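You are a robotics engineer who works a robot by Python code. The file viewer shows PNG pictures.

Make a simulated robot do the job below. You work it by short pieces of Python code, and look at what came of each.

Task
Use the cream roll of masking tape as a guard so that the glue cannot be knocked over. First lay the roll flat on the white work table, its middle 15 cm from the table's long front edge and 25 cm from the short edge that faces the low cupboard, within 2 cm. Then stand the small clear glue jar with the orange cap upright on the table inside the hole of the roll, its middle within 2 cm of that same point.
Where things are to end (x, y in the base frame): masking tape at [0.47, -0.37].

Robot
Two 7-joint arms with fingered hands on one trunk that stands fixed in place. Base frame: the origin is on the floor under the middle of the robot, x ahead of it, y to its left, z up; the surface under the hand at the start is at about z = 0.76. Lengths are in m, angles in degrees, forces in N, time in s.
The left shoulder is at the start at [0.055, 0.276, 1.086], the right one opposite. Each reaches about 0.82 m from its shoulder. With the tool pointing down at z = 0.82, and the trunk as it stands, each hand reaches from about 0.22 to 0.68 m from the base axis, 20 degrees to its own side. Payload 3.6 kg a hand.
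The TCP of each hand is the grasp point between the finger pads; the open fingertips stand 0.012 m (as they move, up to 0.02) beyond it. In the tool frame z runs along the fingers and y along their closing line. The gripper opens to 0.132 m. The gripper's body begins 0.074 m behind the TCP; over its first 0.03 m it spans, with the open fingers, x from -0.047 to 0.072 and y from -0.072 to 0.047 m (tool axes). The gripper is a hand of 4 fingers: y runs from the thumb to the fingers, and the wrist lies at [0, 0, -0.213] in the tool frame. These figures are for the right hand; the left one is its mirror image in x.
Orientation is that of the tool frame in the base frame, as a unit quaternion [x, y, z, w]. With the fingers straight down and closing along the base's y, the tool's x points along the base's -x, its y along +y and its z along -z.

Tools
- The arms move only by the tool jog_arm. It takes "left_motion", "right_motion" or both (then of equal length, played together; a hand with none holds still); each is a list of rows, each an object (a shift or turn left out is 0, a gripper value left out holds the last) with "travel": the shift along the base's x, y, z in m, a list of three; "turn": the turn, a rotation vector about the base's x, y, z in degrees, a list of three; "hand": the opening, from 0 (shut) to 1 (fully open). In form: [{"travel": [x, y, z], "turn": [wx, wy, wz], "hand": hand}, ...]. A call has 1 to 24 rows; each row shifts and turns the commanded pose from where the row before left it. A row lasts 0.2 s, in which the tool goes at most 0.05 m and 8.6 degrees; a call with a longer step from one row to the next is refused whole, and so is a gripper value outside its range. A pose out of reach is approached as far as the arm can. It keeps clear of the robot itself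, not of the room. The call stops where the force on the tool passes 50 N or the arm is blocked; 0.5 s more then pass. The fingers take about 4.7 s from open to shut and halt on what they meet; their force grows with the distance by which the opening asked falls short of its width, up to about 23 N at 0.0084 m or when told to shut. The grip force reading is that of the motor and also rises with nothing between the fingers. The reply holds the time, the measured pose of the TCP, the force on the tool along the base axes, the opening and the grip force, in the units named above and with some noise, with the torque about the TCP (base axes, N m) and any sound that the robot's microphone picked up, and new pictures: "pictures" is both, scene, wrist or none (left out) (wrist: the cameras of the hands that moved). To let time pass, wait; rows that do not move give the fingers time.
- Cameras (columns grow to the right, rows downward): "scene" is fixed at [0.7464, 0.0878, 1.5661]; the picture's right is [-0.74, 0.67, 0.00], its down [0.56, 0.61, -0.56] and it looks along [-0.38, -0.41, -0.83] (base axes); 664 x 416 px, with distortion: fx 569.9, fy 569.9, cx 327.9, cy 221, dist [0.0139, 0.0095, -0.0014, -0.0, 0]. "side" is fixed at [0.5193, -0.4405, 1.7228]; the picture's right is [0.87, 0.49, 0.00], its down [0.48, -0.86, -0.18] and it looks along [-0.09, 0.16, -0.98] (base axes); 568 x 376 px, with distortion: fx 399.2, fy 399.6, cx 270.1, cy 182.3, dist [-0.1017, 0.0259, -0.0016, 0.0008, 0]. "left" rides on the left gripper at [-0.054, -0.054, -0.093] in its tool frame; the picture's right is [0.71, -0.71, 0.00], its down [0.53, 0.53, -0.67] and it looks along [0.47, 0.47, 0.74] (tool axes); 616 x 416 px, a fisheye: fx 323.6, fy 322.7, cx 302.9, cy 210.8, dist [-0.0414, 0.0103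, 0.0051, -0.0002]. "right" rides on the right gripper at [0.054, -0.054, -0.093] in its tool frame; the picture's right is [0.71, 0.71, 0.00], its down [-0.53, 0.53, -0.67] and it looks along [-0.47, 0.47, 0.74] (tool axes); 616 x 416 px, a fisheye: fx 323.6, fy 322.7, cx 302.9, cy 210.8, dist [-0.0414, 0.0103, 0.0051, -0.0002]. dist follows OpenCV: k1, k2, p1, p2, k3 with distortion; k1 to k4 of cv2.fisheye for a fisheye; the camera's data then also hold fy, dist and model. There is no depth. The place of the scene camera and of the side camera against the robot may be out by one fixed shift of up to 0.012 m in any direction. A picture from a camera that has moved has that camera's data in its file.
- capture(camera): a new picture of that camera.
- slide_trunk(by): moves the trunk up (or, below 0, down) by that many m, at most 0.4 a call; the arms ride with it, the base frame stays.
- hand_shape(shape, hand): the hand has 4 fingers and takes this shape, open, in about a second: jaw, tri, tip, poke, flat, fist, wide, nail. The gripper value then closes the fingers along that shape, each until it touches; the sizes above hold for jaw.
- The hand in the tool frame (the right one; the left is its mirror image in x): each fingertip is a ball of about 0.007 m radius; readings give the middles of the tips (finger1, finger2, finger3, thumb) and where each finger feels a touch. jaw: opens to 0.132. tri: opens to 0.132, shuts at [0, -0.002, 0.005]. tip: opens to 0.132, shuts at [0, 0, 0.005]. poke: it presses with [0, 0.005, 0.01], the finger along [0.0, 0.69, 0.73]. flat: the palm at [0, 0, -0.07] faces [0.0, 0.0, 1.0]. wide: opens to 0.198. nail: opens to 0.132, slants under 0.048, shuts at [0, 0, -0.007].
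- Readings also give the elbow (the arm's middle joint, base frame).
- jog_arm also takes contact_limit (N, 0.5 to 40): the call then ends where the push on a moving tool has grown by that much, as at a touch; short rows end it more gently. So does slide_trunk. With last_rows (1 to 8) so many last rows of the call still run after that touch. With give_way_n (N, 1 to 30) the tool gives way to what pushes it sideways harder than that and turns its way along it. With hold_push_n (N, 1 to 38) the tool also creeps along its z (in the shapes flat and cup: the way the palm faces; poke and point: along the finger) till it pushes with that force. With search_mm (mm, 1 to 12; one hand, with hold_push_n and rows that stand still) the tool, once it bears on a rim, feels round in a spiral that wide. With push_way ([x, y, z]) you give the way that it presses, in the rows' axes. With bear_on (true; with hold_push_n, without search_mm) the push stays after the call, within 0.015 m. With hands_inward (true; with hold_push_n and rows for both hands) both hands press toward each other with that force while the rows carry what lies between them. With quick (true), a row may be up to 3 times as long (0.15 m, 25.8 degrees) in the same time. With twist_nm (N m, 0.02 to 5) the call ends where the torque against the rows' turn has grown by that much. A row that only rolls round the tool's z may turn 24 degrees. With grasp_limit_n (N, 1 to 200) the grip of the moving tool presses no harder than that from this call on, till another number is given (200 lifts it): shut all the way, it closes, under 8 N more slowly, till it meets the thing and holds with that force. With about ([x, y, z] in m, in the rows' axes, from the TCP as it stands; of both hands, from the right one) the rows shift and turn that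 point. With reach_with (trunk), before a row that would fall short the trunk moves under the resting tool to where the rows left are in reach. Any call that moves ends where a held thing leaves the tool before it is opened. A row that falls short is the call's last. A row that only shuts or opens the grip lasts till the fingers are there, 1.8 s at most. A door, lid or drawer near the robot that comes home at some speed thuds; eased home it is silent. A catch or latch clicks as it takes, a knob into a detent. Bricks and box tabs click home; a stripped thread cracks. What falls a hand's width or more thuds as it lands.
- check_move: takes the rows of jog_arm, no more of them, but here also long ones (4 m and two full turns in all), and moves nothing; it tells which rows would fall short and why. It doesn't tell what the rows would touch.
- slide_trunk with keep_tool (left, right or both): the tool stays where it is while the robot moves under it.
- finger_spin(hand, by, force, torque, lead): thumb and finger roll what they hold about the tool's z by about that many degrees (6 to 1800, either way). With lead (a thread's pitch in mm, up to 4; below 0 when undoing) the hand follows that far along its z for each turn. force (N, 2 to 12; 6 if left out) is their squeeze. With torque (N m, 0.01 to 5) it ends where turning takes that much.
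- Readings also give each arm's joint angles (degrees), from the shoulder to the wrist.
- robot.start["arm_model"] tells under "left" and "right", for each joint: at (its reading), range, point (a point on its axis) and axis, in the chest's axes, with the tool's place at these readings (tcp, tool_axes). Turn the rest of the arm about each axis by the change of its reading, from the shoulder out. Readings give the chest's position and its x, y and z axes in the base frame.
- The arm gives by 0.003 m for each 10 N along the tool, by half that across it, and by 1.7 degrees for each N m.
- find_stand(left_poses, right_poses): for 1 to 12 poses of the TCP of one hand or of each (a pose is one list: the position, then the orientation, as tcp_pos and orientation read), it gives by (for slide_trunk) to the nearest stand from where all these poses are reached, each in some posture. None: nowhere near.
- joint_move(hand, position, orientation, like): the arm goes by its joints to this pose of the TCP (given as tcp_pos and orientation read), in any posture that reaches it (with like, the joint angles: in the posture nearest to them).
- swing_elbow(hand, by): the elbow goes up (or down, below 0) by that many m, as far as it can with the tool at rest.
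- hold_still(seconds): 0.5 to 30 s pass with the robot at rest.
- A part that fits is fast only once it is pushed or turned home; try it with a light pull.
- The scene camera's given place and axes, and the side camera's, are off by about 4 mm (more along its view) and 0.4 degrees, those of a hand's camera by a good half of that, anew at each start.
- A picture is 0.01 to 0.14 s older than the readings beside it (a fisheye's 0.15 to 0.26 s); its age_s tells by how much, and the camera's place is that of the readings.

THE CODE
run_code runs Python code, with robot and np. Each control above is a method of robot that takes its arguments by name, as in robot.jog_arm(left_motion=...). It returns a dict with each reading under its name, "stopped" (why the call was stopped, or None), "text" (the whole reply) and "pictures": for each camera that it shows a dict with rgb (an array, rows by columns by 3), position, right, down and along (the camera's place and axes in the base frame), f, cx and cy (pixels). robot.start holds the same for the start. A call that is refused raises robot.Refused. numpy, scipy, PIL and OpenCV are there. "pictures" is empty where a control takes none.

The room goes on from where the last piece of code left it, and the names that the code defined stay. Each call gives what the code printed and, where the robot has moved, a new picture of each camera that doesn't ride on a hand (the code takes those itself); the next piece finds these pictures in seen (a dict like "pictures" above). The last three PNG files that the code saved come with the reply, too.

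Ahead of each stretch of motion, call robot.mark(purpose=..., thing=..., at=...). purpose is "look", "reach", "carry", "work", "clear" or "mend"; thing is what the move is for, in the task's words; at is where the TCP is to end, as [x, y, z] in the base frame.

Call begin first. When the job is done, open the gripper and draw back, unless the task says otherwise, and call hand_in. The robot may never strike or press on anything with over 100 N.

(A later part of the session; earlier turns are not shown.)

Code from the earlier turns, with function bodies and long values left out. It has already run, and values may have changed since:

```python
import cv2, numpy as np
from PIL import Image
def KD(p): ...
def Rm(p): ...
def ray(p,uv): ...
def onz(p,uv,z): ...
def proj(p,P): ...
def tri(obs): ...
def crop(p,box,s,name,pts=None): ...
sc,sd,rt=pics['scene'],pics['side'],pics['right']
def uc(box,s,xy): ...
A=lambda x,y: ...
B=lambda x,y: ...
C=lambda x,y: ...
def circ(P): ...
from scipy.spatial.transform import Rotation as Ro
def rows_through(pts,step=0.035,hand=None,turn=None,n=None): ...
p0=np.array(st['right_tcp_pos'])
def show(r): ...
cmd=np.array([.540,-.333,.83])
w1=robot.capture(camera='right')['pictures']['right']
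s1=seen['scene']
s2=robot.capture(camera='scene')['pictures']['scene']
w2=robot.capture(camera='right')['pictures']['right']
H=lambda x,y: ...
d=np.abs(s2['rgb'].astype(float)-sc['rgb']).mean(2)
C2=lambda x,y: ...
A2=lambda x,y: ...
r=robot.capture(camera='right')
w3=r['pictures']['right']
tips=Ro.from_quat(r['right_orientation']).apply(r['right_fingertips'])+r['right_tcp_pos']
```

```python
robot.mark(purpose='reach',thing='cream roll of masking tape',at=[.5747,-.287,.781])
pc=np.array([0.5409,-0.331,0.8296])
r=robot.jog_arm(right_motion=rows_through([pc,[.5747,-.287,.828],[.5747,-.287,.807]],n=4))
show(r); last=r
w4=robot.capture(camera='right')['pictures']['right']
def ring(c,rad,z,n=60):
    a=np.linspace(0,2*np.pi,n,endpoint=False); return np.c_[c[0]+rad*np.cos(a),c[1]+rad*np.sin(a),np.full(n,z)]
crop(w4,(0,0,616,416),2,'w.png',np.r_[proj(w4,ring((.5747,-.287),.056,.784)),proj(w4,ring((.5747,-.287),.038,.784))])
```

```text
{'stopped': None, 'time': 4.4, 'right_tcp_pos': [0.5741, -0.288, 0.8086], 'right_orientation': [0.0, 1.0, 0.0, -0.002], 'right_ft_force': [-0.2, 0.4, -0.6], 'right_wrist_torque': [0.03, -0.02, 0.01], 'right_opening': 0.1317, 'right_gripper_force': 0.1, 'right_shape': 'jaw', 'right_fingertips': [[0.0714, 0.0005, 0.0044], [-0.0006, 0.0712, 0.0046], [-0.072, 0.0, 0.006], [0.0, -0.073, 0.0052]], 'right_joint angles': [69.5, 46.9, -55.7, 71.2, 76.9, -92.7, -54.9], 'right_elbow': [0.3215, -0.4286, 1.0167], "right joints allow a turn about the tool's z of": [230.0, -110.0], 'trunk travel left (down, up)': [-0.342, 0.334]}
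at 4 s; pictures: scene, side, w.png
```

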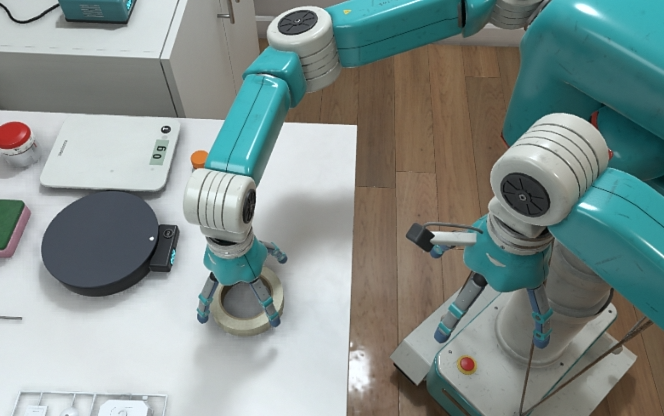

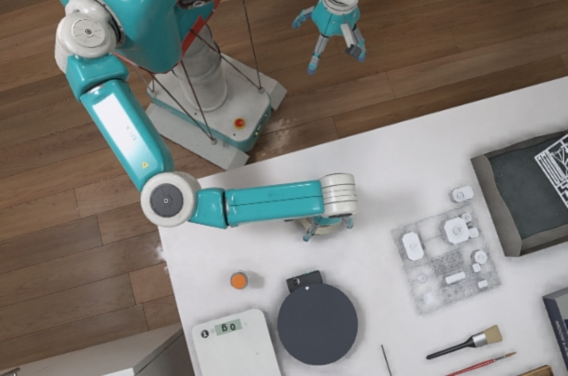

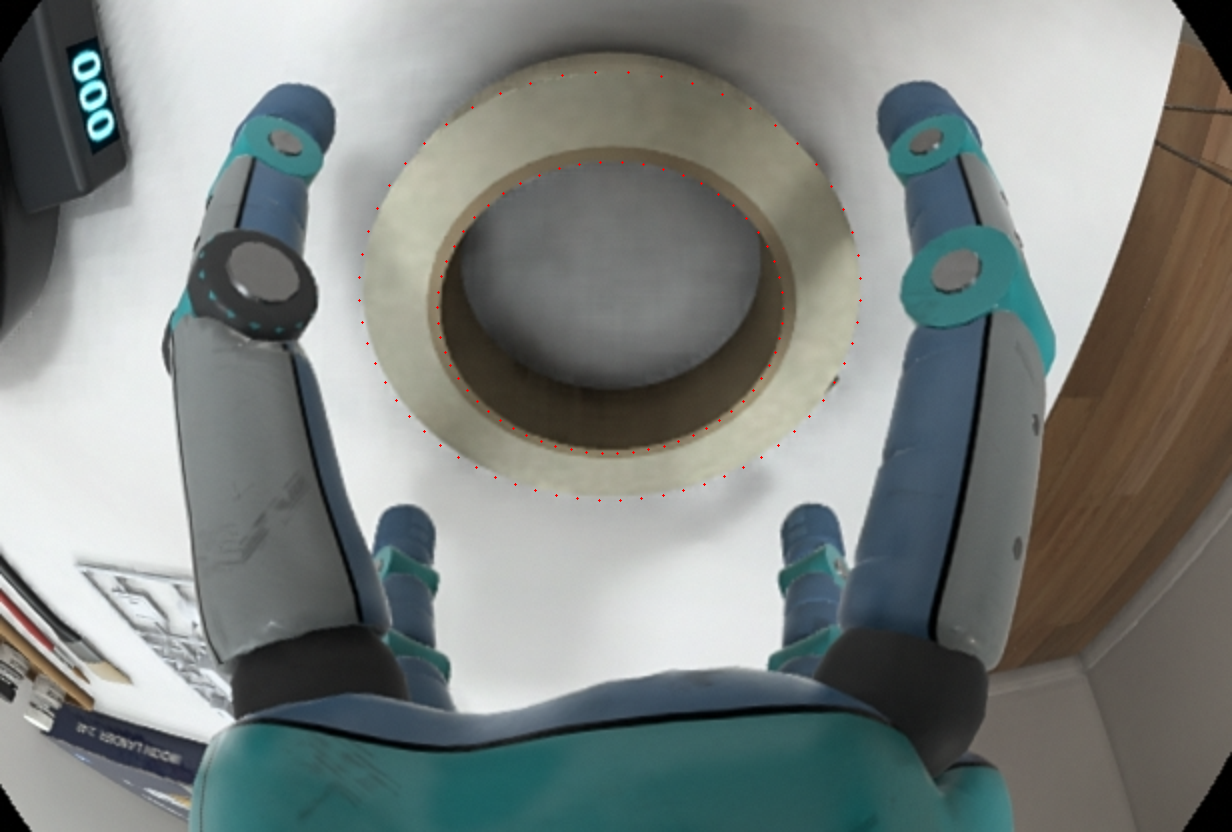

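```python
r=robot.jog_arm(right_motion=[{'travel':[.0003,.0005,-.011]},{'travel':[0,0,-.011]},{'travel':[0,0,-.006]}])
show(r)
if r['stopped'] is None and abs(r['right_ft_force'][2])<4:
    r=robot.jog_arm(right_motion=[{'hand':0.72}],grasp_limit_n=12)
    show(r); print(r['text'])
last=r
w5=robot.capture(camera='right')['pictures']['right']
crop(w5,(0,0,616,416),2,'w.png',np.r_[proj(w5,ring((.5747,-.287),.056,.784)),proj(w5,ring((.5747,-.287),.038,.784))])
```

```text
{'stopped': None, 'time': 5.4, 'right_tcp_pos': [0.5737, -0.2884, 0.7799], 'right_orientation': [0.0, 1.0, 0.0, -0.001], 'right_ft_force': [0.4, 0.6, 0.1], 'right_wrist_torque': [0.01, -0.01, 0.02], 'right_opening': 0.1317, 'right_gripper_force': 0.1, 'right_shape': 'jaw', 'right_fingertips': [[0.0714, 0.0005, 0.0044], [-0.0006, 0.0712, 0.0046], [-0.072, 0.0, 0.006], [0.0, -0.073, 0.0052]], 'right_joint angles': [67.3, 45.3, -56.5, 69.6, 75.3, -89.9, -55.6], 'right_elbow': [0.3212, -0.4261, 1.0023], "right joints allow a turn about the tool's z of": [250.0, -110.0], 'trunk travel left (down, up)': [-0.342, 0.334]}
{'stopped': None, 'time': 6.7, 'right_tcp_pos': [0.5722, -0.2884, 0.7815], 'right_orientation': [-0.001, 1.0, -0.001, -0.001], 'right_ft_force': [0.0, 0.4, -0.2], 'right_mean force': [0.11, 0.26, 0.1], 'right_wrist_torque': [-0.08, 0.02, 0.0], 'right_opening': 0.1088, 'right_gripper_force': 11.9, 'right_shape': 'jaw', 'right_fingertips': [[0.0581, 0.0004, 0.0064], [0.0008, 0.0588, 0.0069], [-0.0586, 0.0002, 0.0063], [-0.0003, -0.0596, 0.0073]], 'right_touch': [[0.055, 0.0015, 0.0058], [-0.0012, 0.0549, 0.0059], [-0.0553, -0.0014, 0.0059], [0.0019, -0.0548, 0.0019]], 'right_joint angles': [67.4, 45.4, -56.5, 69.8, 75.2, -90.0, -55.5], 'right_elbow': [0.3207, -0.4281, 1.0052], "right joints allow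 a turn about the tool's z of": [250.0, -110.0], 'trunk travel left (down, up)': [-0.342, 0.334]}
time: 6.7
left_tcp_pos: [0.4187, -0.01, 0.9931]
left_orientation: [0.0, 1.0, 0.0, 0.0]
left_ft_force: [0.1, -0.6, -0.1]
left_mean force: [-0.04, -0.1, 0.07]
left_wrist_torque: [0.01, 0.0, 0.01]
left_opening: 0.1321
left_gripper_force: 0.1
left_shape: jaw
left_fingertips: [[-0.0733, 0.0009, 0.0045], [-0.0005, 0.0729, 0.0055], [0.0727, -0.0004, 0.0051], [-0.0004, -0.0725, 0.0049]]
left_joint angles: [100.9, 24.1, -61.1, 86.4, -82.0, 102.9, -5.2]
left_elbow: [0.3632, 0.2666, 1.1385]
right_tcp_pos: [0.5722, -0.2884, 0.7815]
right_orientation: [-0.001, 1.0, -0.001, -0.001]
right_ft_force: [0.0, 0.4, -0.2]
right_mean force: [0.11, 0.26, 0.1]
right_wrist_torque: [-0.08, 0.02, 0.0]
right_opening: 0.1088
right_gripper_force: 11.9
right_shape: jaw
right_fingertips: [[0.0581, 0.0004, 0.0064], [0.0008, 0.0588, 0.0069], [-0.0586, 0.0002, 0.0063], [-0.0003, -0.0596, 0.0073]]
right_touch: [[0.055, 0.0015, 0.0058], [-0.0012, 0.0549, 0.0059], [-0.0553, -0.0014, 0.0059], [0.0019, -0.0548, 0.0019]]
right_joint angles: [67.4, 45.4, -56.5, 69.8, 75.2, -90.0, -55.5]
right_elbow: [0.3207, -0.4281, 1.0052]
right joints allow a turn about the tool's z of: [250.0, -110.0]
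trunk travel left (down, up): [-0.342, 0.334]
chest position: [0.0152, 0.0001, 1.0658]
chest axes: [[0.9977, 0.0, -0.0682], [0.0, 1.0, 0.0], [0.0682, 0.0, 0.9977]]
at 7 s; pictures: scene, side, w.png
```

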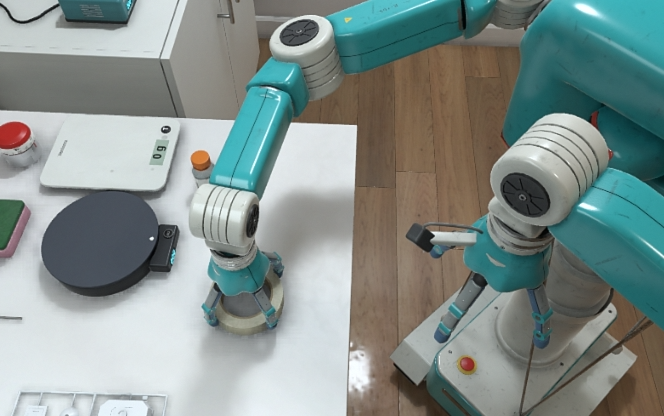

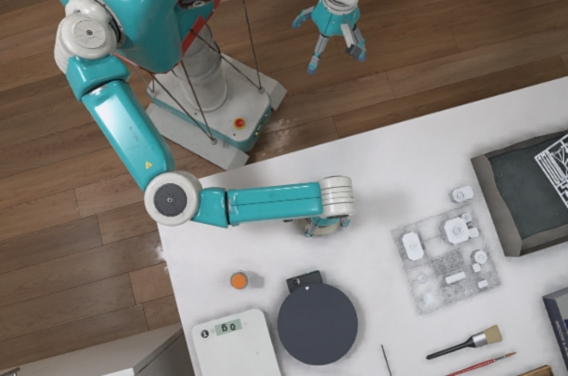

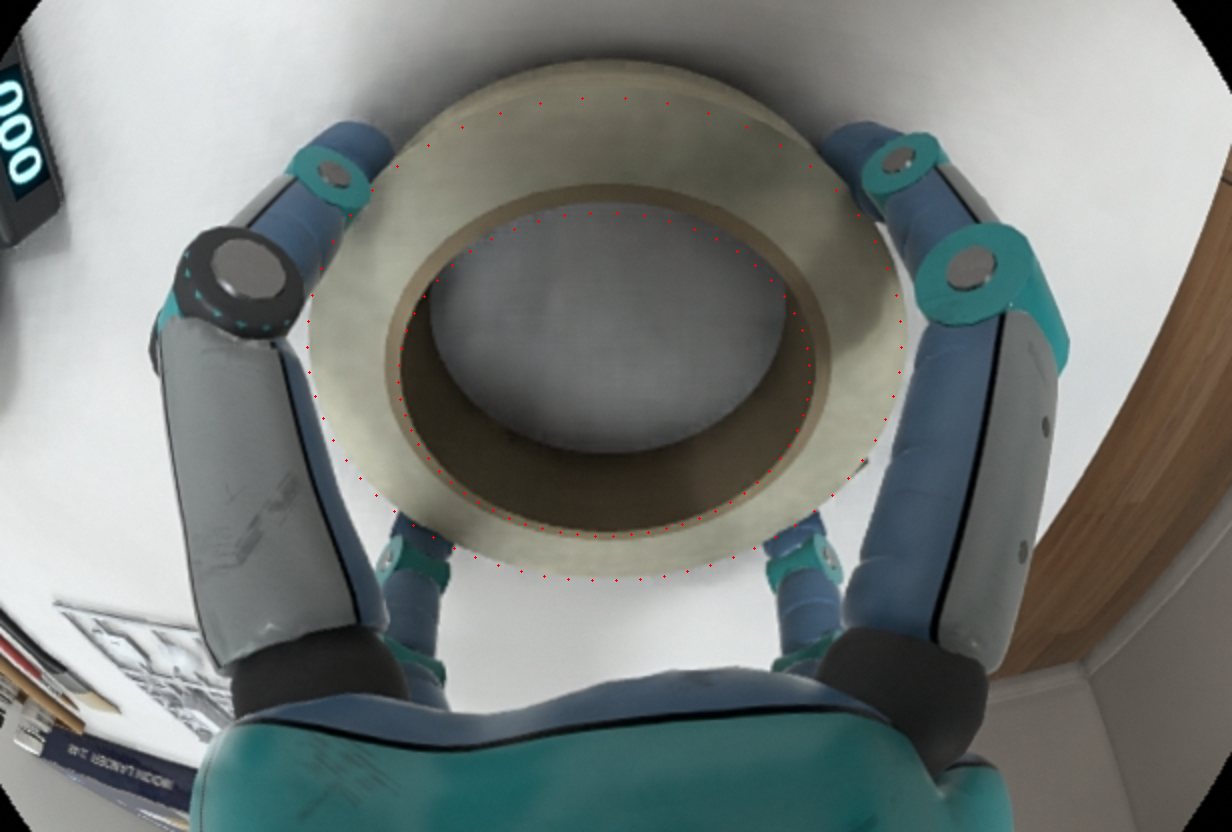

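```python
T=np.array([.471,-.373])
robot.mark(purpose='carry',thing='cream roll of masking tape',at=[.471,-.373,.780])
pc=np.array([.5732,-.2882,.7805])
r=robot.jog_arm(right_motion=rows_through([pc,pc+[0,0,.05],[T[0],T[1],.83],[T[0],T[1],.787]],n=8))
show(r)
if r['stopped'] is None:
    r=robot.jog_arm(right_motion=[{'travel':[0,0,-.003]},{'travel':[0,0,-.002]},{'travel':[0,0,-.002]},{'travel':[0,0,-.0015]}],contact_limit=3)
    show(r)
last=r
w6=robot.capture(camera='right')['pictures']['right']
crop(w6,(0,0,616,416),2,'w.png',np.r_[proj(w6,ring(T,.055,.784)),proj(w6,ring(T,.038,.784))])
```

```text
{'stopped': None, 'time': 8.8, 'right_tcp_pos': [0.4708, -0.3703, 0.7878], 'right_orientation': [-0.001, 1.0, 0.0, -0.001], 'right_ft_force': [0.2, -0.2, -1.2], 'right_wrist_torque': [-0.03, 0.0, 0.01], 'right_opening': 0.1087, 'right_gripper_force': 11.8, 'right_shape': 'jaw', 'right_fingertips': [[0.0581, 0.0004, 0.0064], [0.0008, 0.0588, 0.0069], [-0.0586, 0.0002, 0.0063], [-0.0003, -0.0596, 0.0073]], 'right_touch': [[0.0545, 0.0009, 0.0054], [-0.0007, 0.0545, 0.0057], [-0.0544, -0.0011, 0.0047], [0.0008, -0.0552, 0.0021]], 'right_joint angles': [54.2, 68.6, -52.2, 98.8, 80.7, -87.1, -50.5], 'right_elbow': [0.2294, -0.5302, 1.0232], "right joints allow a turn about the tool's z of": [230.0, -120.0], 'trunk travel left (down, up)': [-0.342, 0.334]}
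{'stopped': "stopped in row 4 (right hand): the force on the tool changed by as much as was asked; the commanded pose now lies on the row's line, as far along as the tool got", 'time': 10.3, 'right_tcp_pos': [0.4717, -0.3714, 0.782], 'right_orientation': [-0.001, 1.0, -0.001, -0.002], 'right_ft_force': [0.2, 0.0, -0.1], 'right_wrist_torque': [-0.06, 0.02, 0.03], 'right_opening': 0.1083, 'right_gripper_force': 11.8, 'right_shape': 'jaw', 'right_fingertips': [[0.0581, 0.0004, 0.0064], [-0.0002, 0.0605, 0.0059], [-0.0586, 0.0002, 0.0063], [-0.0003, -0.0596, 0.0073]], 'right_touch': [[0.0551, 0.0002, 0.0052], [-0.0013, 0.0556, 0.0059], [-0.0545, -0.0015, 0.0056], [0.001, -0.0543, 0.0021]], 'right_joint angles': [53.8, 68.1, -52.6, 98.3, 80.1, -86.7, -50.7], 'right_elbow': [0.2292, -0.5325, 1.0172], "right joints allow a turn about the tool's z of": [230.0, -120.0], 'trunk travel left (down, up)': [-0.341, 0.335], 'stopped in row 4 (right hand)': "the force on the tool changed by as much as was asked; the commanded pose now lies on the row's line, as far along as the tool got"}
at 10 s; pictures: scene, side, w.png
```

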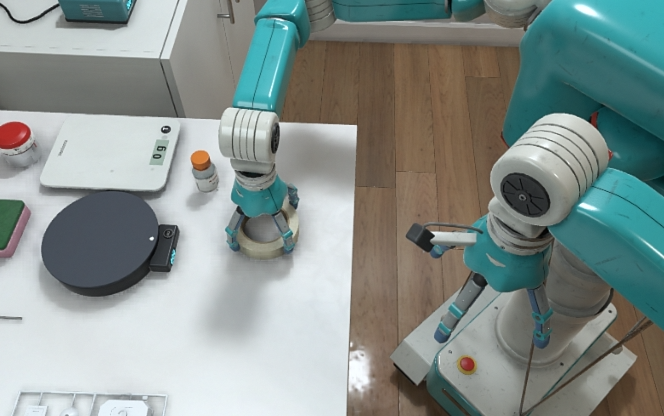

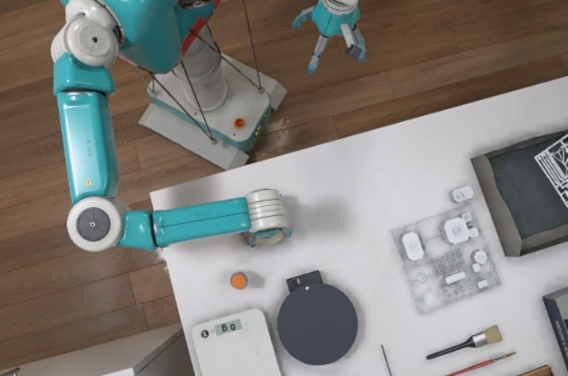

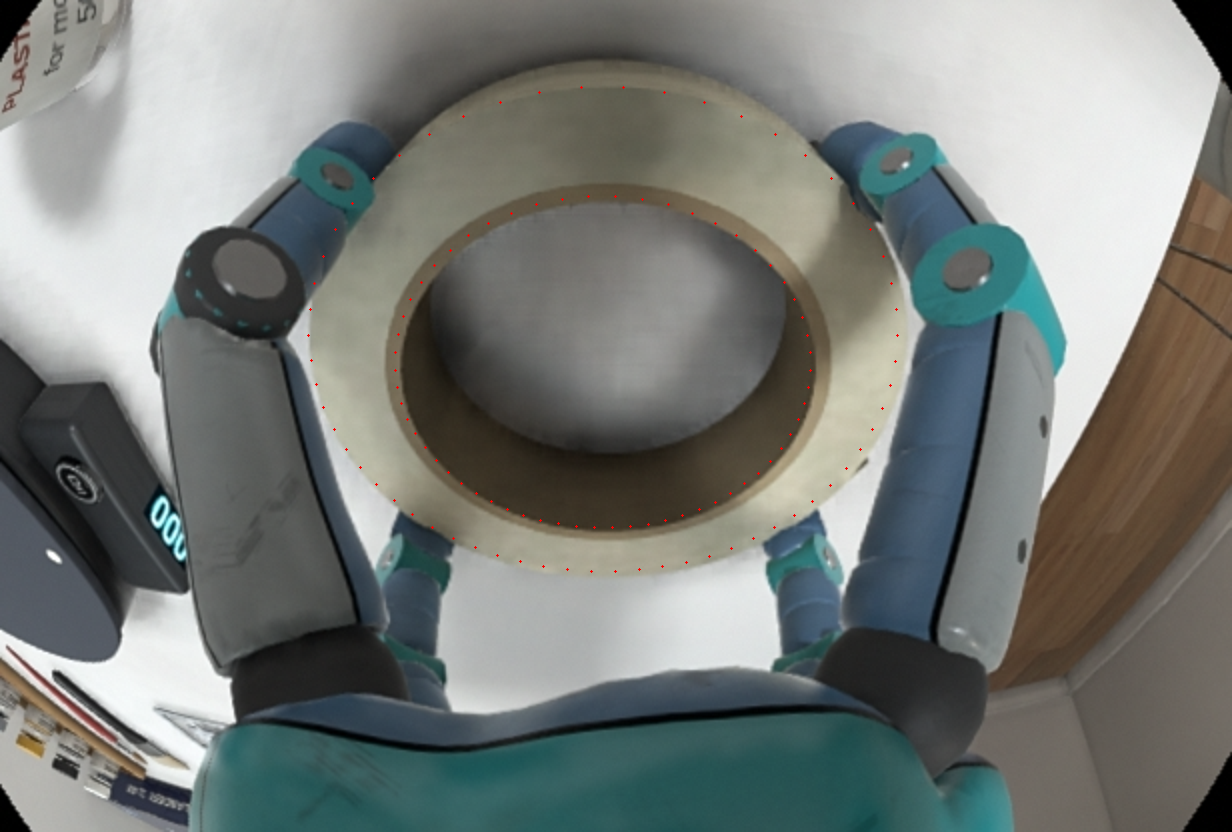

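```python
s3,d3=seen['scene'],seen['side']
def orange(p,box):
    h=cv2.cvtColor(p['rgb'],cv2.COLOR_RGB2HSV); m=(h[...,0]>6)&(h[...,0]<20)&(h[...,1]>150)&(h[...,2]>130)
    mm=np.zeros_like(m); mm[box[1]:box[3],box[0]:box[2]]=m[box[1]:box[3],box[0]:box[2]]
    y,x=np.nonzero(mm); return np.round([x.mean(),y.mean(),len(x)],2) if len(x) else None
print(orange(sc,(150,125,340,260)),orange(s3,(150,125,340,260)),orange(sd,(190,200,330,320)),orange(d3,(190,200,330,320)))
for z in [.833,.836,.839]:
    print(z,circ(onz(rt,[C(59,270),C(140,198),C(218,272),C(143,354)],z)),circ(onz(sc,[A(104,240),A(153,200),A(198,235),A(150,274)],z)))
J=np.array([.4855,-.5168])
R=np.r_[ring(J,.0165,.837,30),ring(J,.0165,.820,30),ring(J,.021,.805,30),ring(J,.021,.76,30)]
crop(sc,(180,140,230,200),14,'a.png',proj(sc,R))
crop(rt,(155,50,225,122),12,'c.png',proj(rt,R))
```

```text
[199.84 159.62 247.  ] [199.24 159.17 222.  ] [238.45 280.98 117.  ] [238.43 280.96 113.  ]
0.833 [ 0.4876 -0.5155  0.0152] [ 0.4854 -0.5194  0.016 ]
0.836 [ 0.4859 -0.5154  0.015 ] [ 0.4865 -0.5169  0.0159]
0.839 [ 0.4842 -0.5153  0.0149] [ 0.4876 -0.5145  0.0158]
at 10 s; pictures: a.png, c.png
```

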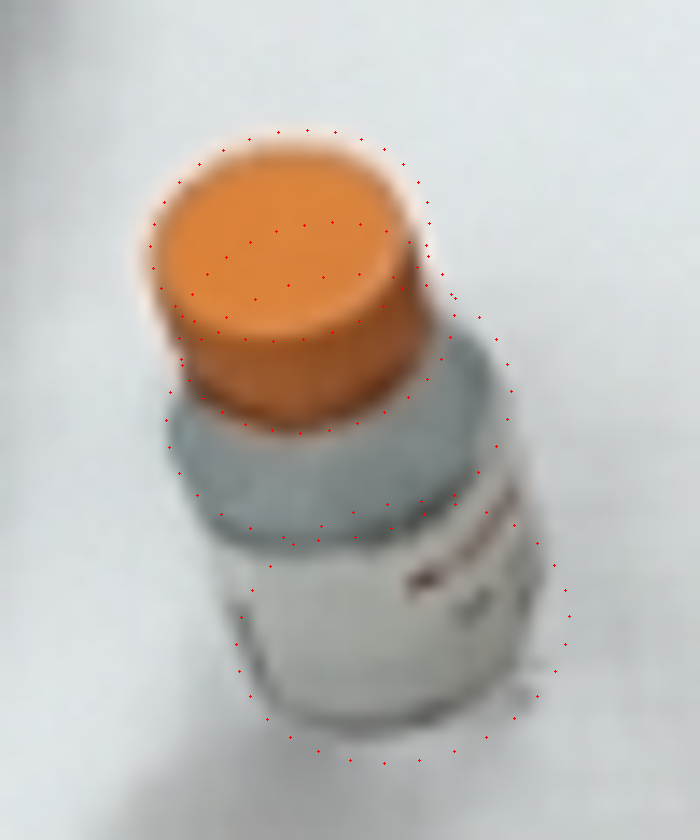

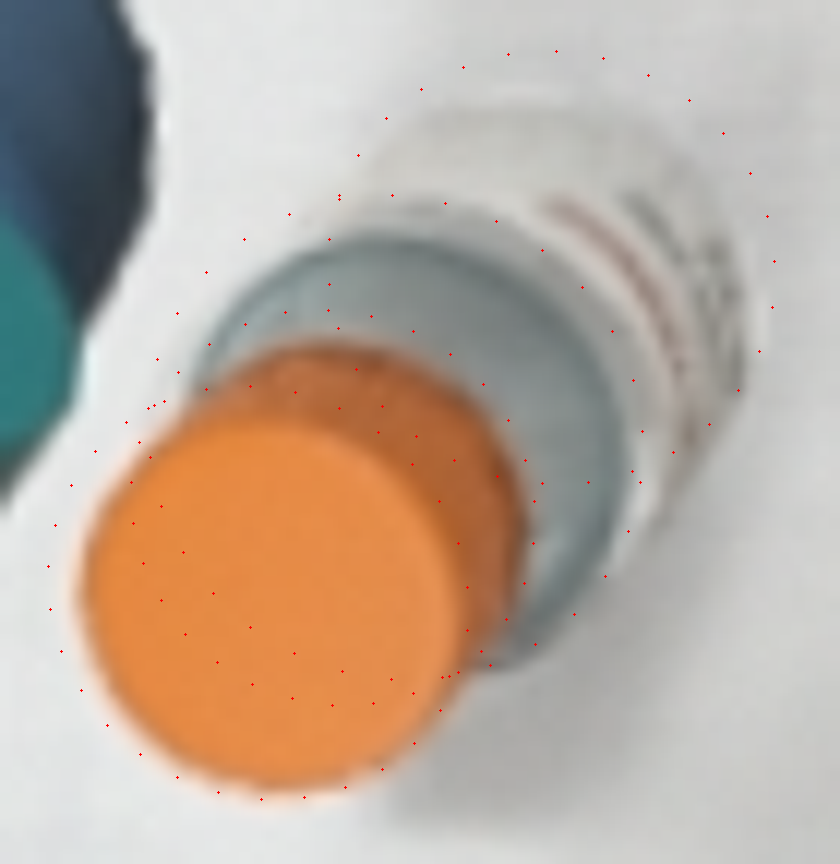

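```python
J=np.array([.486,-.516])
robot.mark(purpose='clear',thing='cream roll of masking tape',at=[.471,-.372,.835])
r=robot.jog_arm(right_motion=[{'hand':0.98}]+rows_through([[0,0,0],[0,0,.053]],n=3))
show(r)
if r['stopped'] is None:
    pc=np.array(r['right_tcp_pos'])
    robot.mark(purpose='reach',thing='small clear glue jar with the orange cap',at=[.486,-.516,.807])
    rows=rows_through([pc,pc+[0,0,.06],[J[0],J[1],.905],[J[0],J[1],.866]],n=9,hand=0.6)
    print(np.round(pc+np.cumsum([x['travel'] for x in rows],axis=0),3))
    r=robot.jog_arm(right_motion=rows)
    show(r)
last=r
w7=robot.capture(camera='right')['pictures']['right']
def jarpts(J,dz=0): return np.r_[ring(J,.015,.836+dz,30),ring(J,.015,.820+dz,30),ring(J,.02,.805+dz,30),ring(J,.02,.76+dz,30)]
crop(w7,(0,0,616,416),2,'w.png',np.r_[proj(w7,ring(T,.055,.784)),proj(w7,jarpts(J))])
```

```text
{'stopped': None, 'time': 12.6, 'right_tcp_pos': [0.4714, -0.3712, 0.8319], 'right_orientation': [-0.001, 1.0, 0.0, -0.001], 'right_ft_force': [-0.6, 1.1, 1.1], 'right_wrist_torque': [0.03, 0.02, 0.0], 'right_opening': 0.13, 'right_gripper_force': 0.0, 'right_shape': 'jaw', 'right_fingertips': [[0.0708, 0.0003, 0.0059], [-0.0001, 0.0706, 0.0051], [-0.0712, -0.0003, 0.0046], [0.0003, -0.0709, 0.0057]], 'right_joint angles': [57.5, 70.9, -49.7, 100.5, 84.5, -91.9, -50.0], 'right_elbow': [0.227, -0.5347, 1.04], "right joints allow a turn about the tool's z of": [220.0, -120.0], 'trunk travel left (down, up)': [-0.341, 0.335]}
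[[ 0.472 -0.373  0.842]
 [ 0.472 -0.381  0.857]
 [ 0.474 -0.399  0.871]
 [ 0.477 -0.423  0.881]
 [ 0.479 -0.449  0.887]
 [ 0.482 -0.475  0.888]
 [ 0.484 -0.498  0.884]
 [ 0.486 -0.512  0.876]
 [ 0.486 -0.516  0.866]]
{'stopped': None, 'time': 14.8, 'right_tcp_pos': [0.4867, -0.518, 0.8693], 'right_orientation': [-0.001, 1.0, 0.0, -0.001], 'right_ft_force': [0.4, 0.0, -0.2], 'right_wrist_torque': [0.01, 0.0, -0.03], 'right_opening': 0.0792, 'right_gripper_force': 0.1, 'right_shape': 'jaw', 'right_fingertips': [[0.0464, 0.0004, 0.0048], [-0.0009, 0.0459, 0.0049], [-0.0457, -0.0005, 0.0044], [0.0007, -0.0471, 0.0046]], 'right_joint angles': [56.2, 79.1, -45.6, 80.4, 88.6, -93.2, -76.7], 'right_elbow': [0.1974, -0.5557, 1.0702], "right joints allow a turn about the tool's z of": [250.0, -90.0], 'trunk travel left (down, up)': [-0.341, 0.335]}
at 15 s; pictures: scene, side, w.png
```

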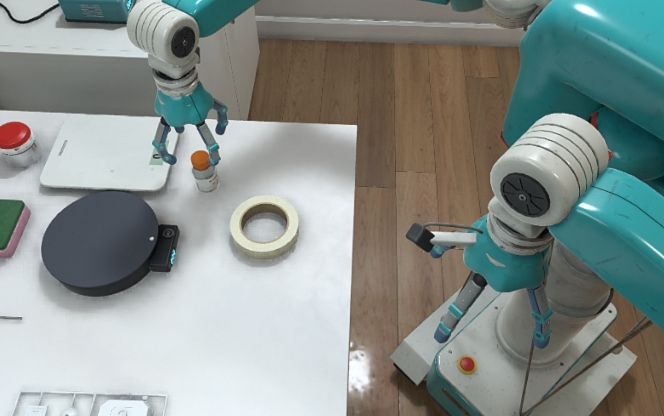

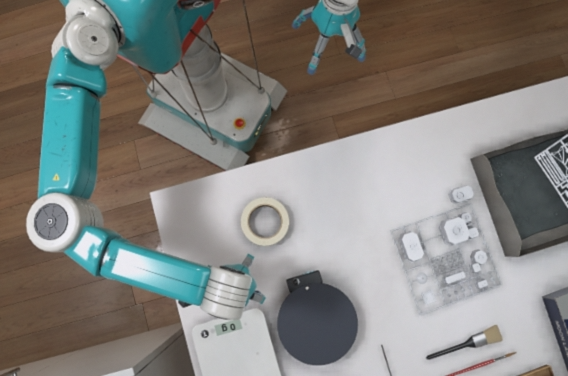

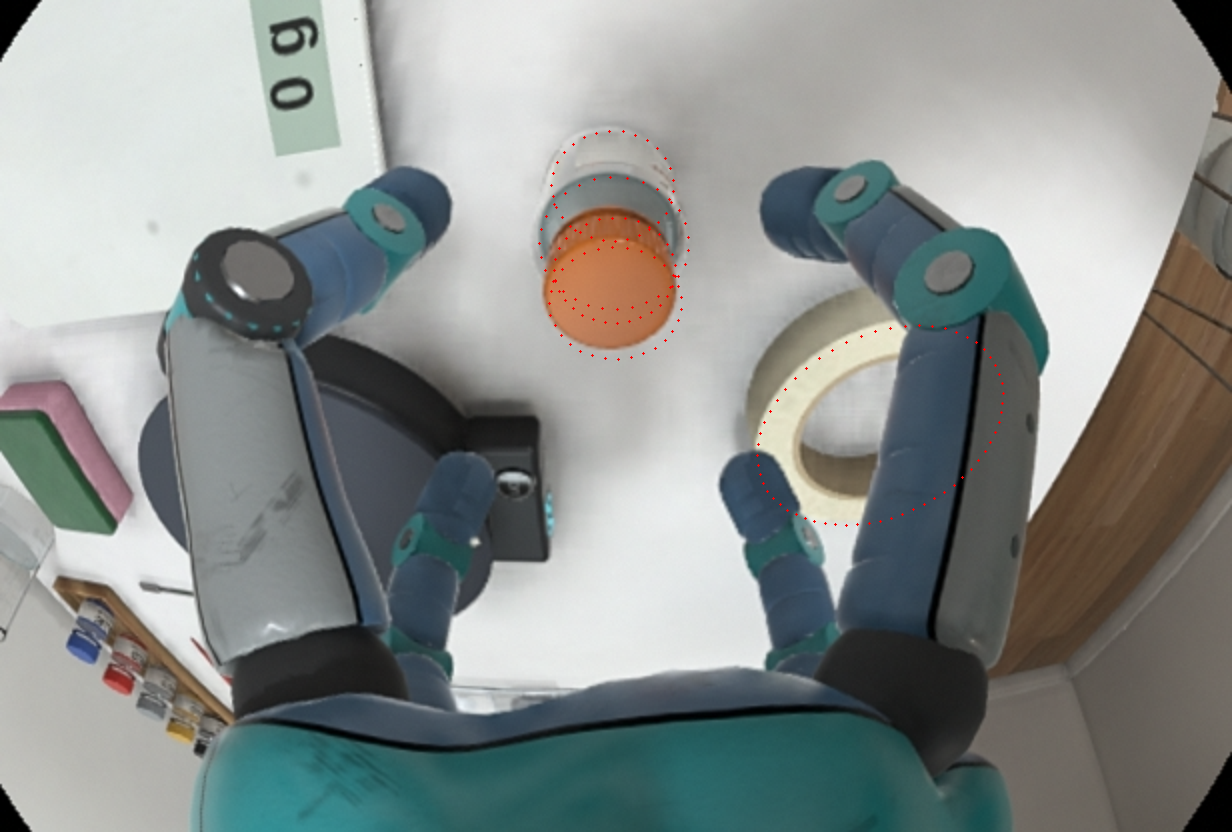

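```python
r=robot.jog_arm(right_motion=rows_through([[0,0,0],[-.0005,.0005,-.0665]],n=4,hand=0.47))
show(r)
if r['stopped'] is None and abs(r['right_ft_force'][2])<3:
    w8=robot.capture(camera='right')['pictures']['right']
    o=orange(w8,(220,100,400,340)); e=proj(w8,[[.486,-.517,.830]])[0]; print(o,e)
    crop(w8,(0,0,616,416),2,'w0.png',proj(w8,jarpts(J)))
    if o is not None and np.linalg.norm(o[:2]-e)<20:
        r=robot.jog_arm(right_motion=[{'hand':0.2}],grasp_limit_n=10)
        show(r)
last=r
w9=robot.capture(camera='right')['pictures']['right']
crop(w9,(0,0,616,416),2,'w.png',proj(w9,jarpts(J)))
```

```text
{'stopped': None, 'time': 16.1, 'right_tcp_pos': [0.484, -0.5168, 0.8015], 'right_orientation': [-0.001, 1.0, 0.0, -0.001], 'right_ft_force': [0.2, -0.3, 0.1], 'right_wrist_torque': [0.0, -0.01, 0.0], 'right_opening': 0.0618, 'right_gripper_force': 0.1, 'right_shape': 'jaw', 'right_fingertips': [[0.0376, 0.0004, 0.0054], [0.0001, 0.037, 0.0054], [-0.0373, 0.0007, 0.0044], [-0.0003, -0.0387, 0.0058]], 'right_joint angles': [50.6, 76.8, -48.6, 80.3, 86.3, -84.9, -76.6], 'right_elbow': [0.1954, -0.5568, 1.0435], "right joints allow a turn about the tool's z of": [250.0, -90.0], 'trunk travel left (down, up)': [-0.341, 0.335]}
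None [298.58533368 258.93914474]
at 16 s; pictures: scene, side, w0.png, w.png
```

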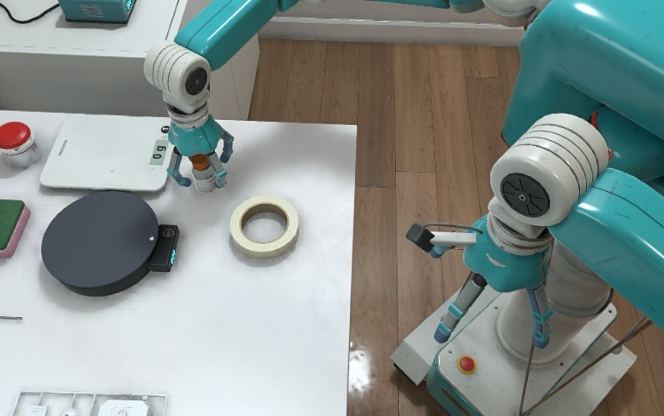

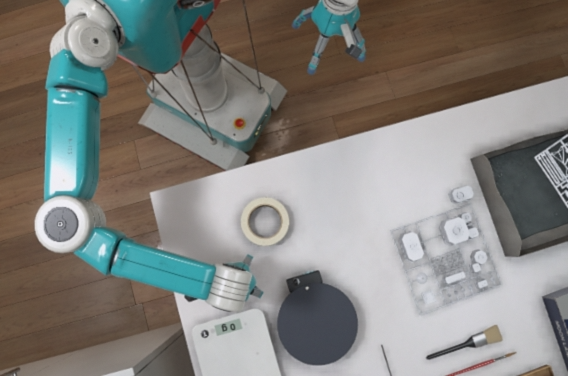

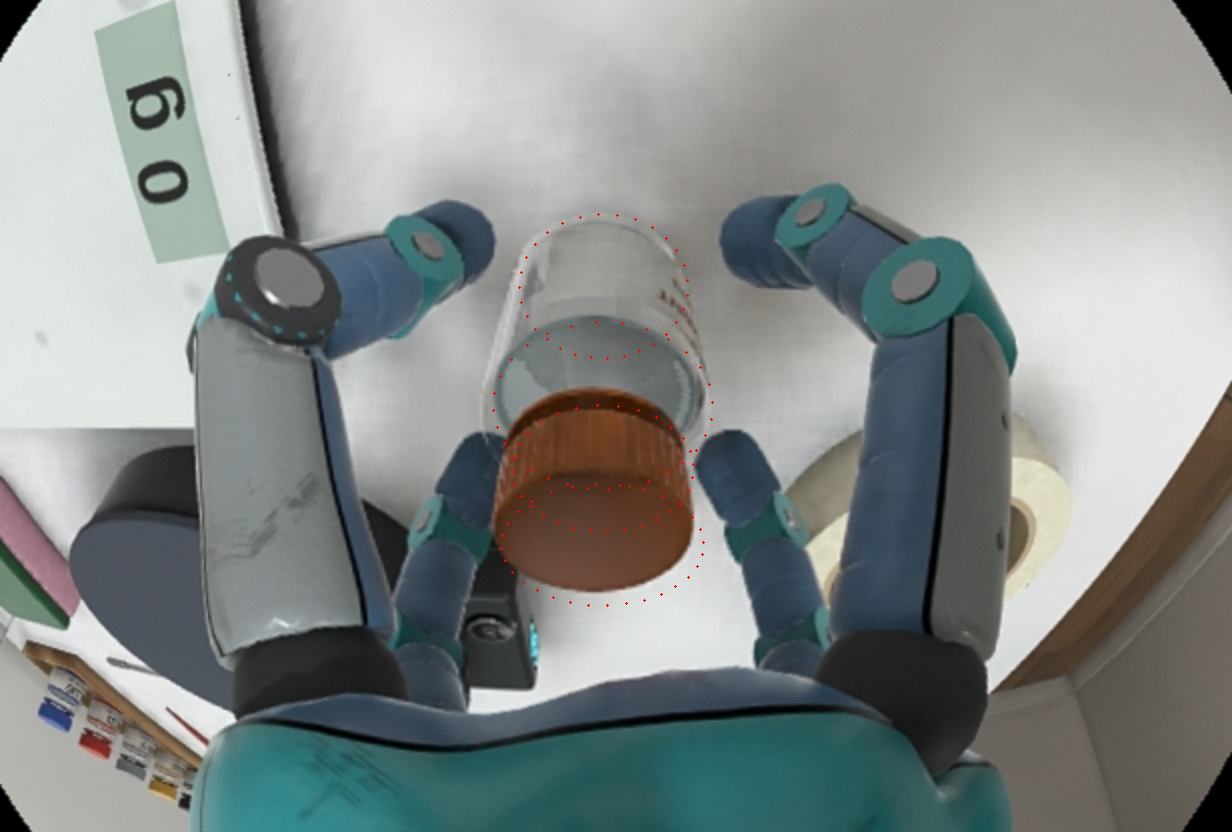

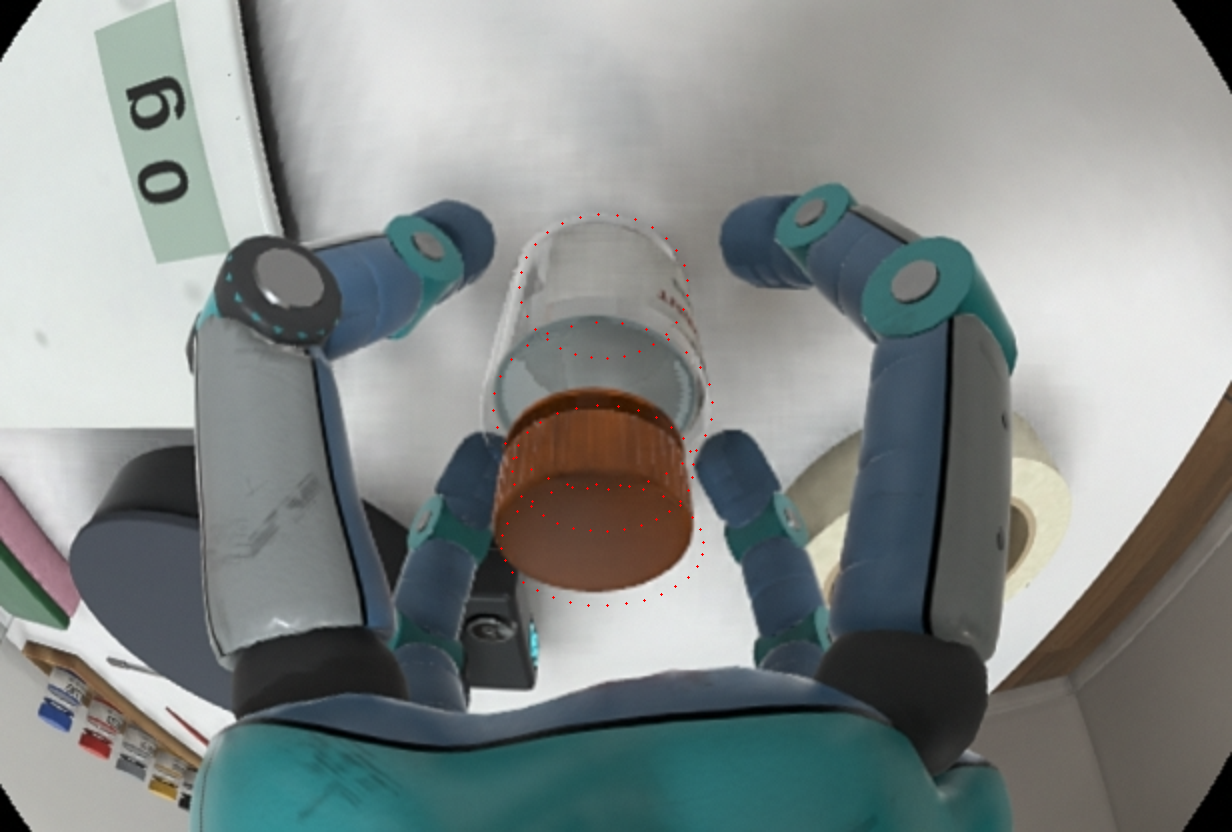

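```python
s5,d5=seen['scene'],seen['side']
r=robot.jog_arm(right_motion=[{'travel':[.0015,0,0],'hand':0.43},{'hand':0.2}],grasp_limit_n=10)
show(r); last=r
w9=robot.capture(camera='right')['pictures']['right']
crop(w9,(0,0,616,416),2,'w.png',proj(w9,jarpts(J)))
Tc=np.array([.4712,-.3715])
s5=robot.capture(camera='scene')['pictures']['scene'];d5=robot.capture(camera='side')['pictures']['side']
crop(s5,(170,140,320,270),6,'a.png',proj(s5,np.r_[ring(Tc,.0555,.784),ring(Tc,.038,.784)]))
crop(d5,(140,160,310,290),6,'b.png',proj(d5,np.r_[ring(Tc,.0555,.784),ring(Tc,.038,.784)]))
```

```text
{'stopped': None, 'time': 17.4, 'right_tcp_pos': [0.4849, -0.5171, 0.8021], 'right_orientation': [-0.001, 1.0, 0.0, -0.001], 'right_ft_force': [1.5, 0.8, 0.4], 'right_wrist_torque': [0.01, 0.01, -0.02], 'right_opening': 0.0357, 'right_gripper_force': 7.1, 'right_shape': 'jaw', 'right_fingertips': [[0.0231, -0.0002, 0.0052], [-0.0002, 0.0255, 0.005], [-0.0263, 0.0005, 0.0056], [-0.0001, -0.0239, 0.0048]], 'right_touch': [[0.019, -0.0005, 0.0054], [-0.0001, 0.021, 0.0051], [-0.0209, 0.001, 0.0062], [0.0001, -0.0197, 0.0051]], 'right_joint angles': [50.9, 76.4, -48.7, 79.8, 86.2, -85.1, -76.8], 'right_elbow': [0.199, -0.5524, 1.0447], "right joints allow a turn about the tool's z of": [250.0, -90.0], 'trunk travel left (down, up)': [-0.341, 0.335]}
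at 17 s; pictures: scene, side, w.png, a.png, b.png
```

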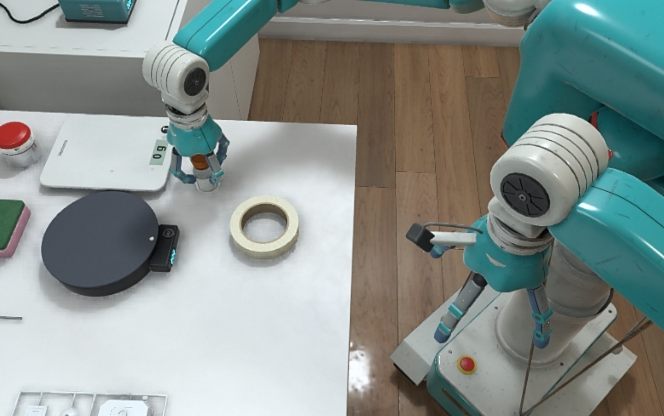

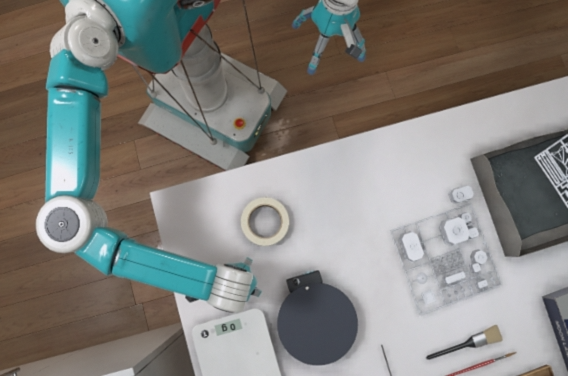

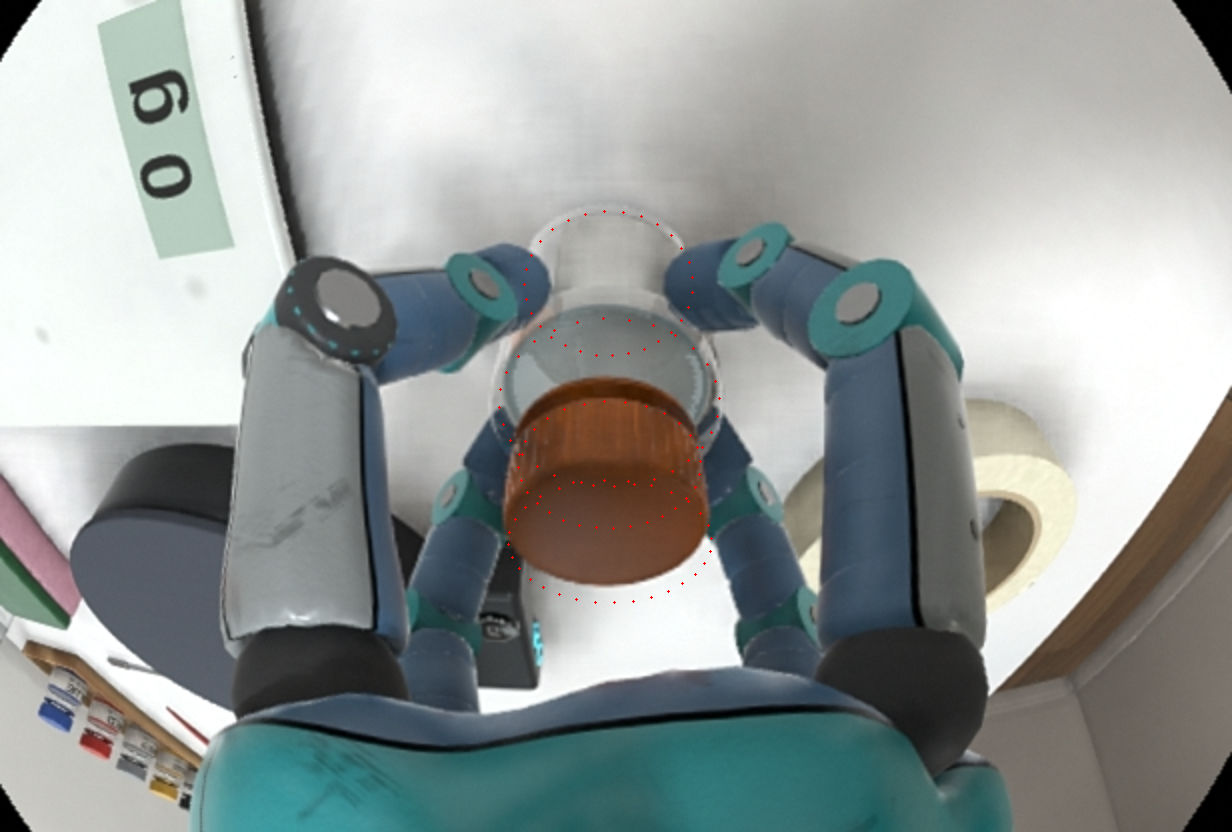

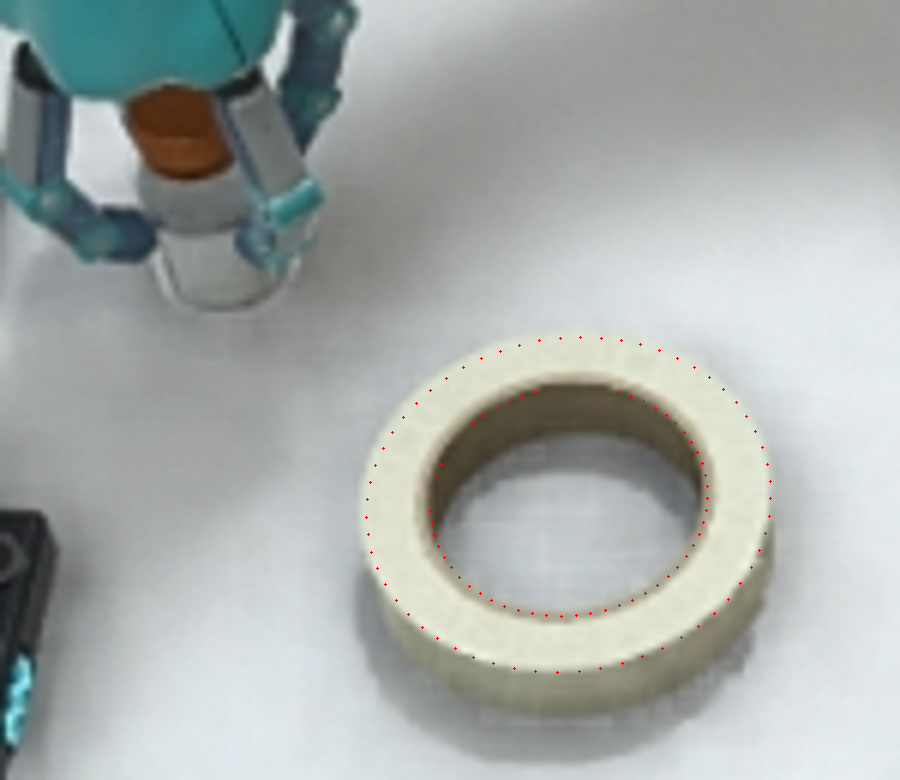

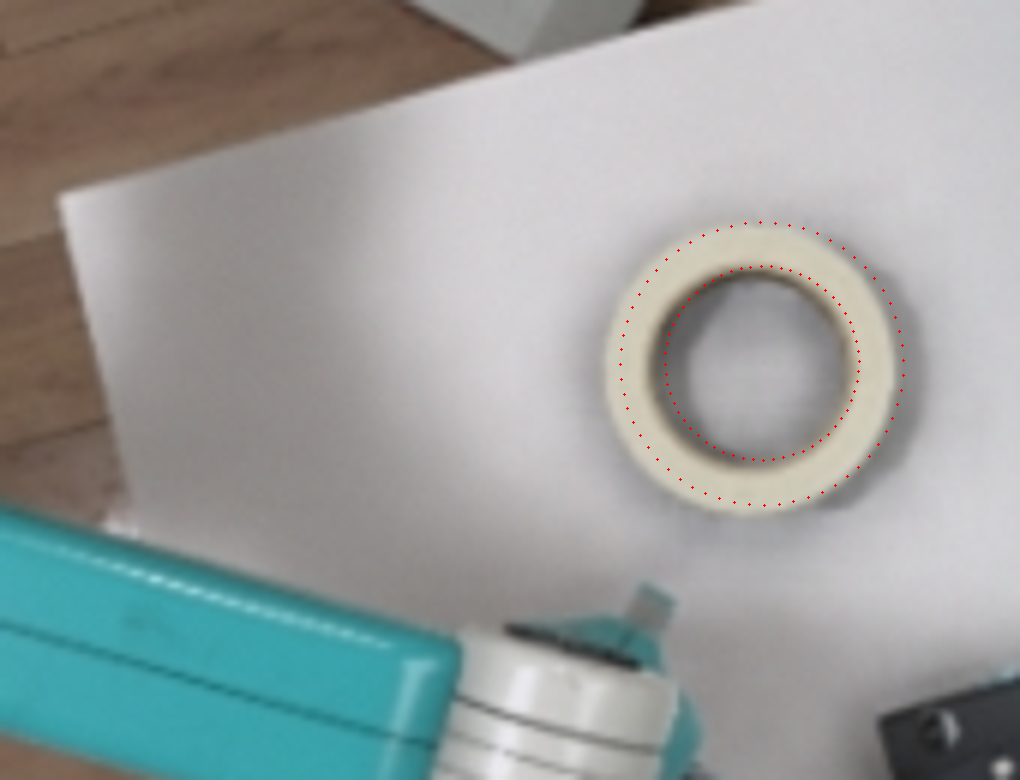

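```python
robot.mark(purpose='carry',thing='small clear glue jar with the orange cap',at=[.471,-.372,.802])
pc=np.array([.4852,-.517,.802])
rows=rows_through([pc,pc+[0,0,.065],[.471,-.3725,.885],[.471,-.3725,.837]],n=10)
print(np.round(pc+np.cumsum([x['travel'] for x in rows],axis=0),3))
r=robot.jog_arm(right_motion=rows)
show(r); last=r
w10=robot.capture(camera='right')['pictures']['right']
tp=r['right_tcp_pos']
crop(w10,(0,0,616,416),2,'w.png',proj(w10,np.r_[jarpts(tp,tp[2]-.802),ring(Tc,.0555,.784),ring(Tc,.038,.784)]))
```

```text
[[ 0.485 -0.516  0.811]
 [ 0.485 -0.51   0.826]
 [ 0.483 -0.496  0.84 ]
 [ 0.481 -0.476  0.852]
 [ 0.479 -0.452  0.86 ]
 [ 0.476 -0.428  0.864]
 [ 0.474 -0.404  0.863]
 [ 0.472 -0.385  0.857]
 [ 0.471 -0.374  0.846]
 [ 0.471 -0.372  0.837]]
{'stopped': None, 'time': 19.9, 'right_tcp_pos': [0.4729, -0.3731, 0.8367], 'right_orientation': [0.0, 1.0, 0.0, -0.002], 'right_ft_force': [-0.5, -0.6, -1.3], 'right_wrist_torque': [-0.01, 0.02, -0.01], 'right_opening': 0.0359, 'right_gripper_force': 10.0, 'right_shape': 'jaw', 'right_fingertips': [[0.0231, -0.0002, 0.0052], [-0.0002, 0.0255, 0.005], [-0.0244, -0.0006, 0.0047], [-0.0001, -0.0239, 0.0048]], 'right_touch': [[0.019, -0.0002, 0.0051], [-0.0001, 0.0211, 0.0046], [-0.0212, -0.0003, 0.0049], [0.0, -0.0204, 0.0049]], 'right_joint angles': [58.3, 70.7, -49.9, 99.6, 84.9, -92.3, -50.4], 'right_elbow': [0.231, -0.5343, 1.0428], "right joints allow a turn about the tool's z of": [220.0, -120.0], 'trunk travel left (down, up)': [-0.341, 0.335]}
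at 20 s; pictures: scene, side, w.png
```

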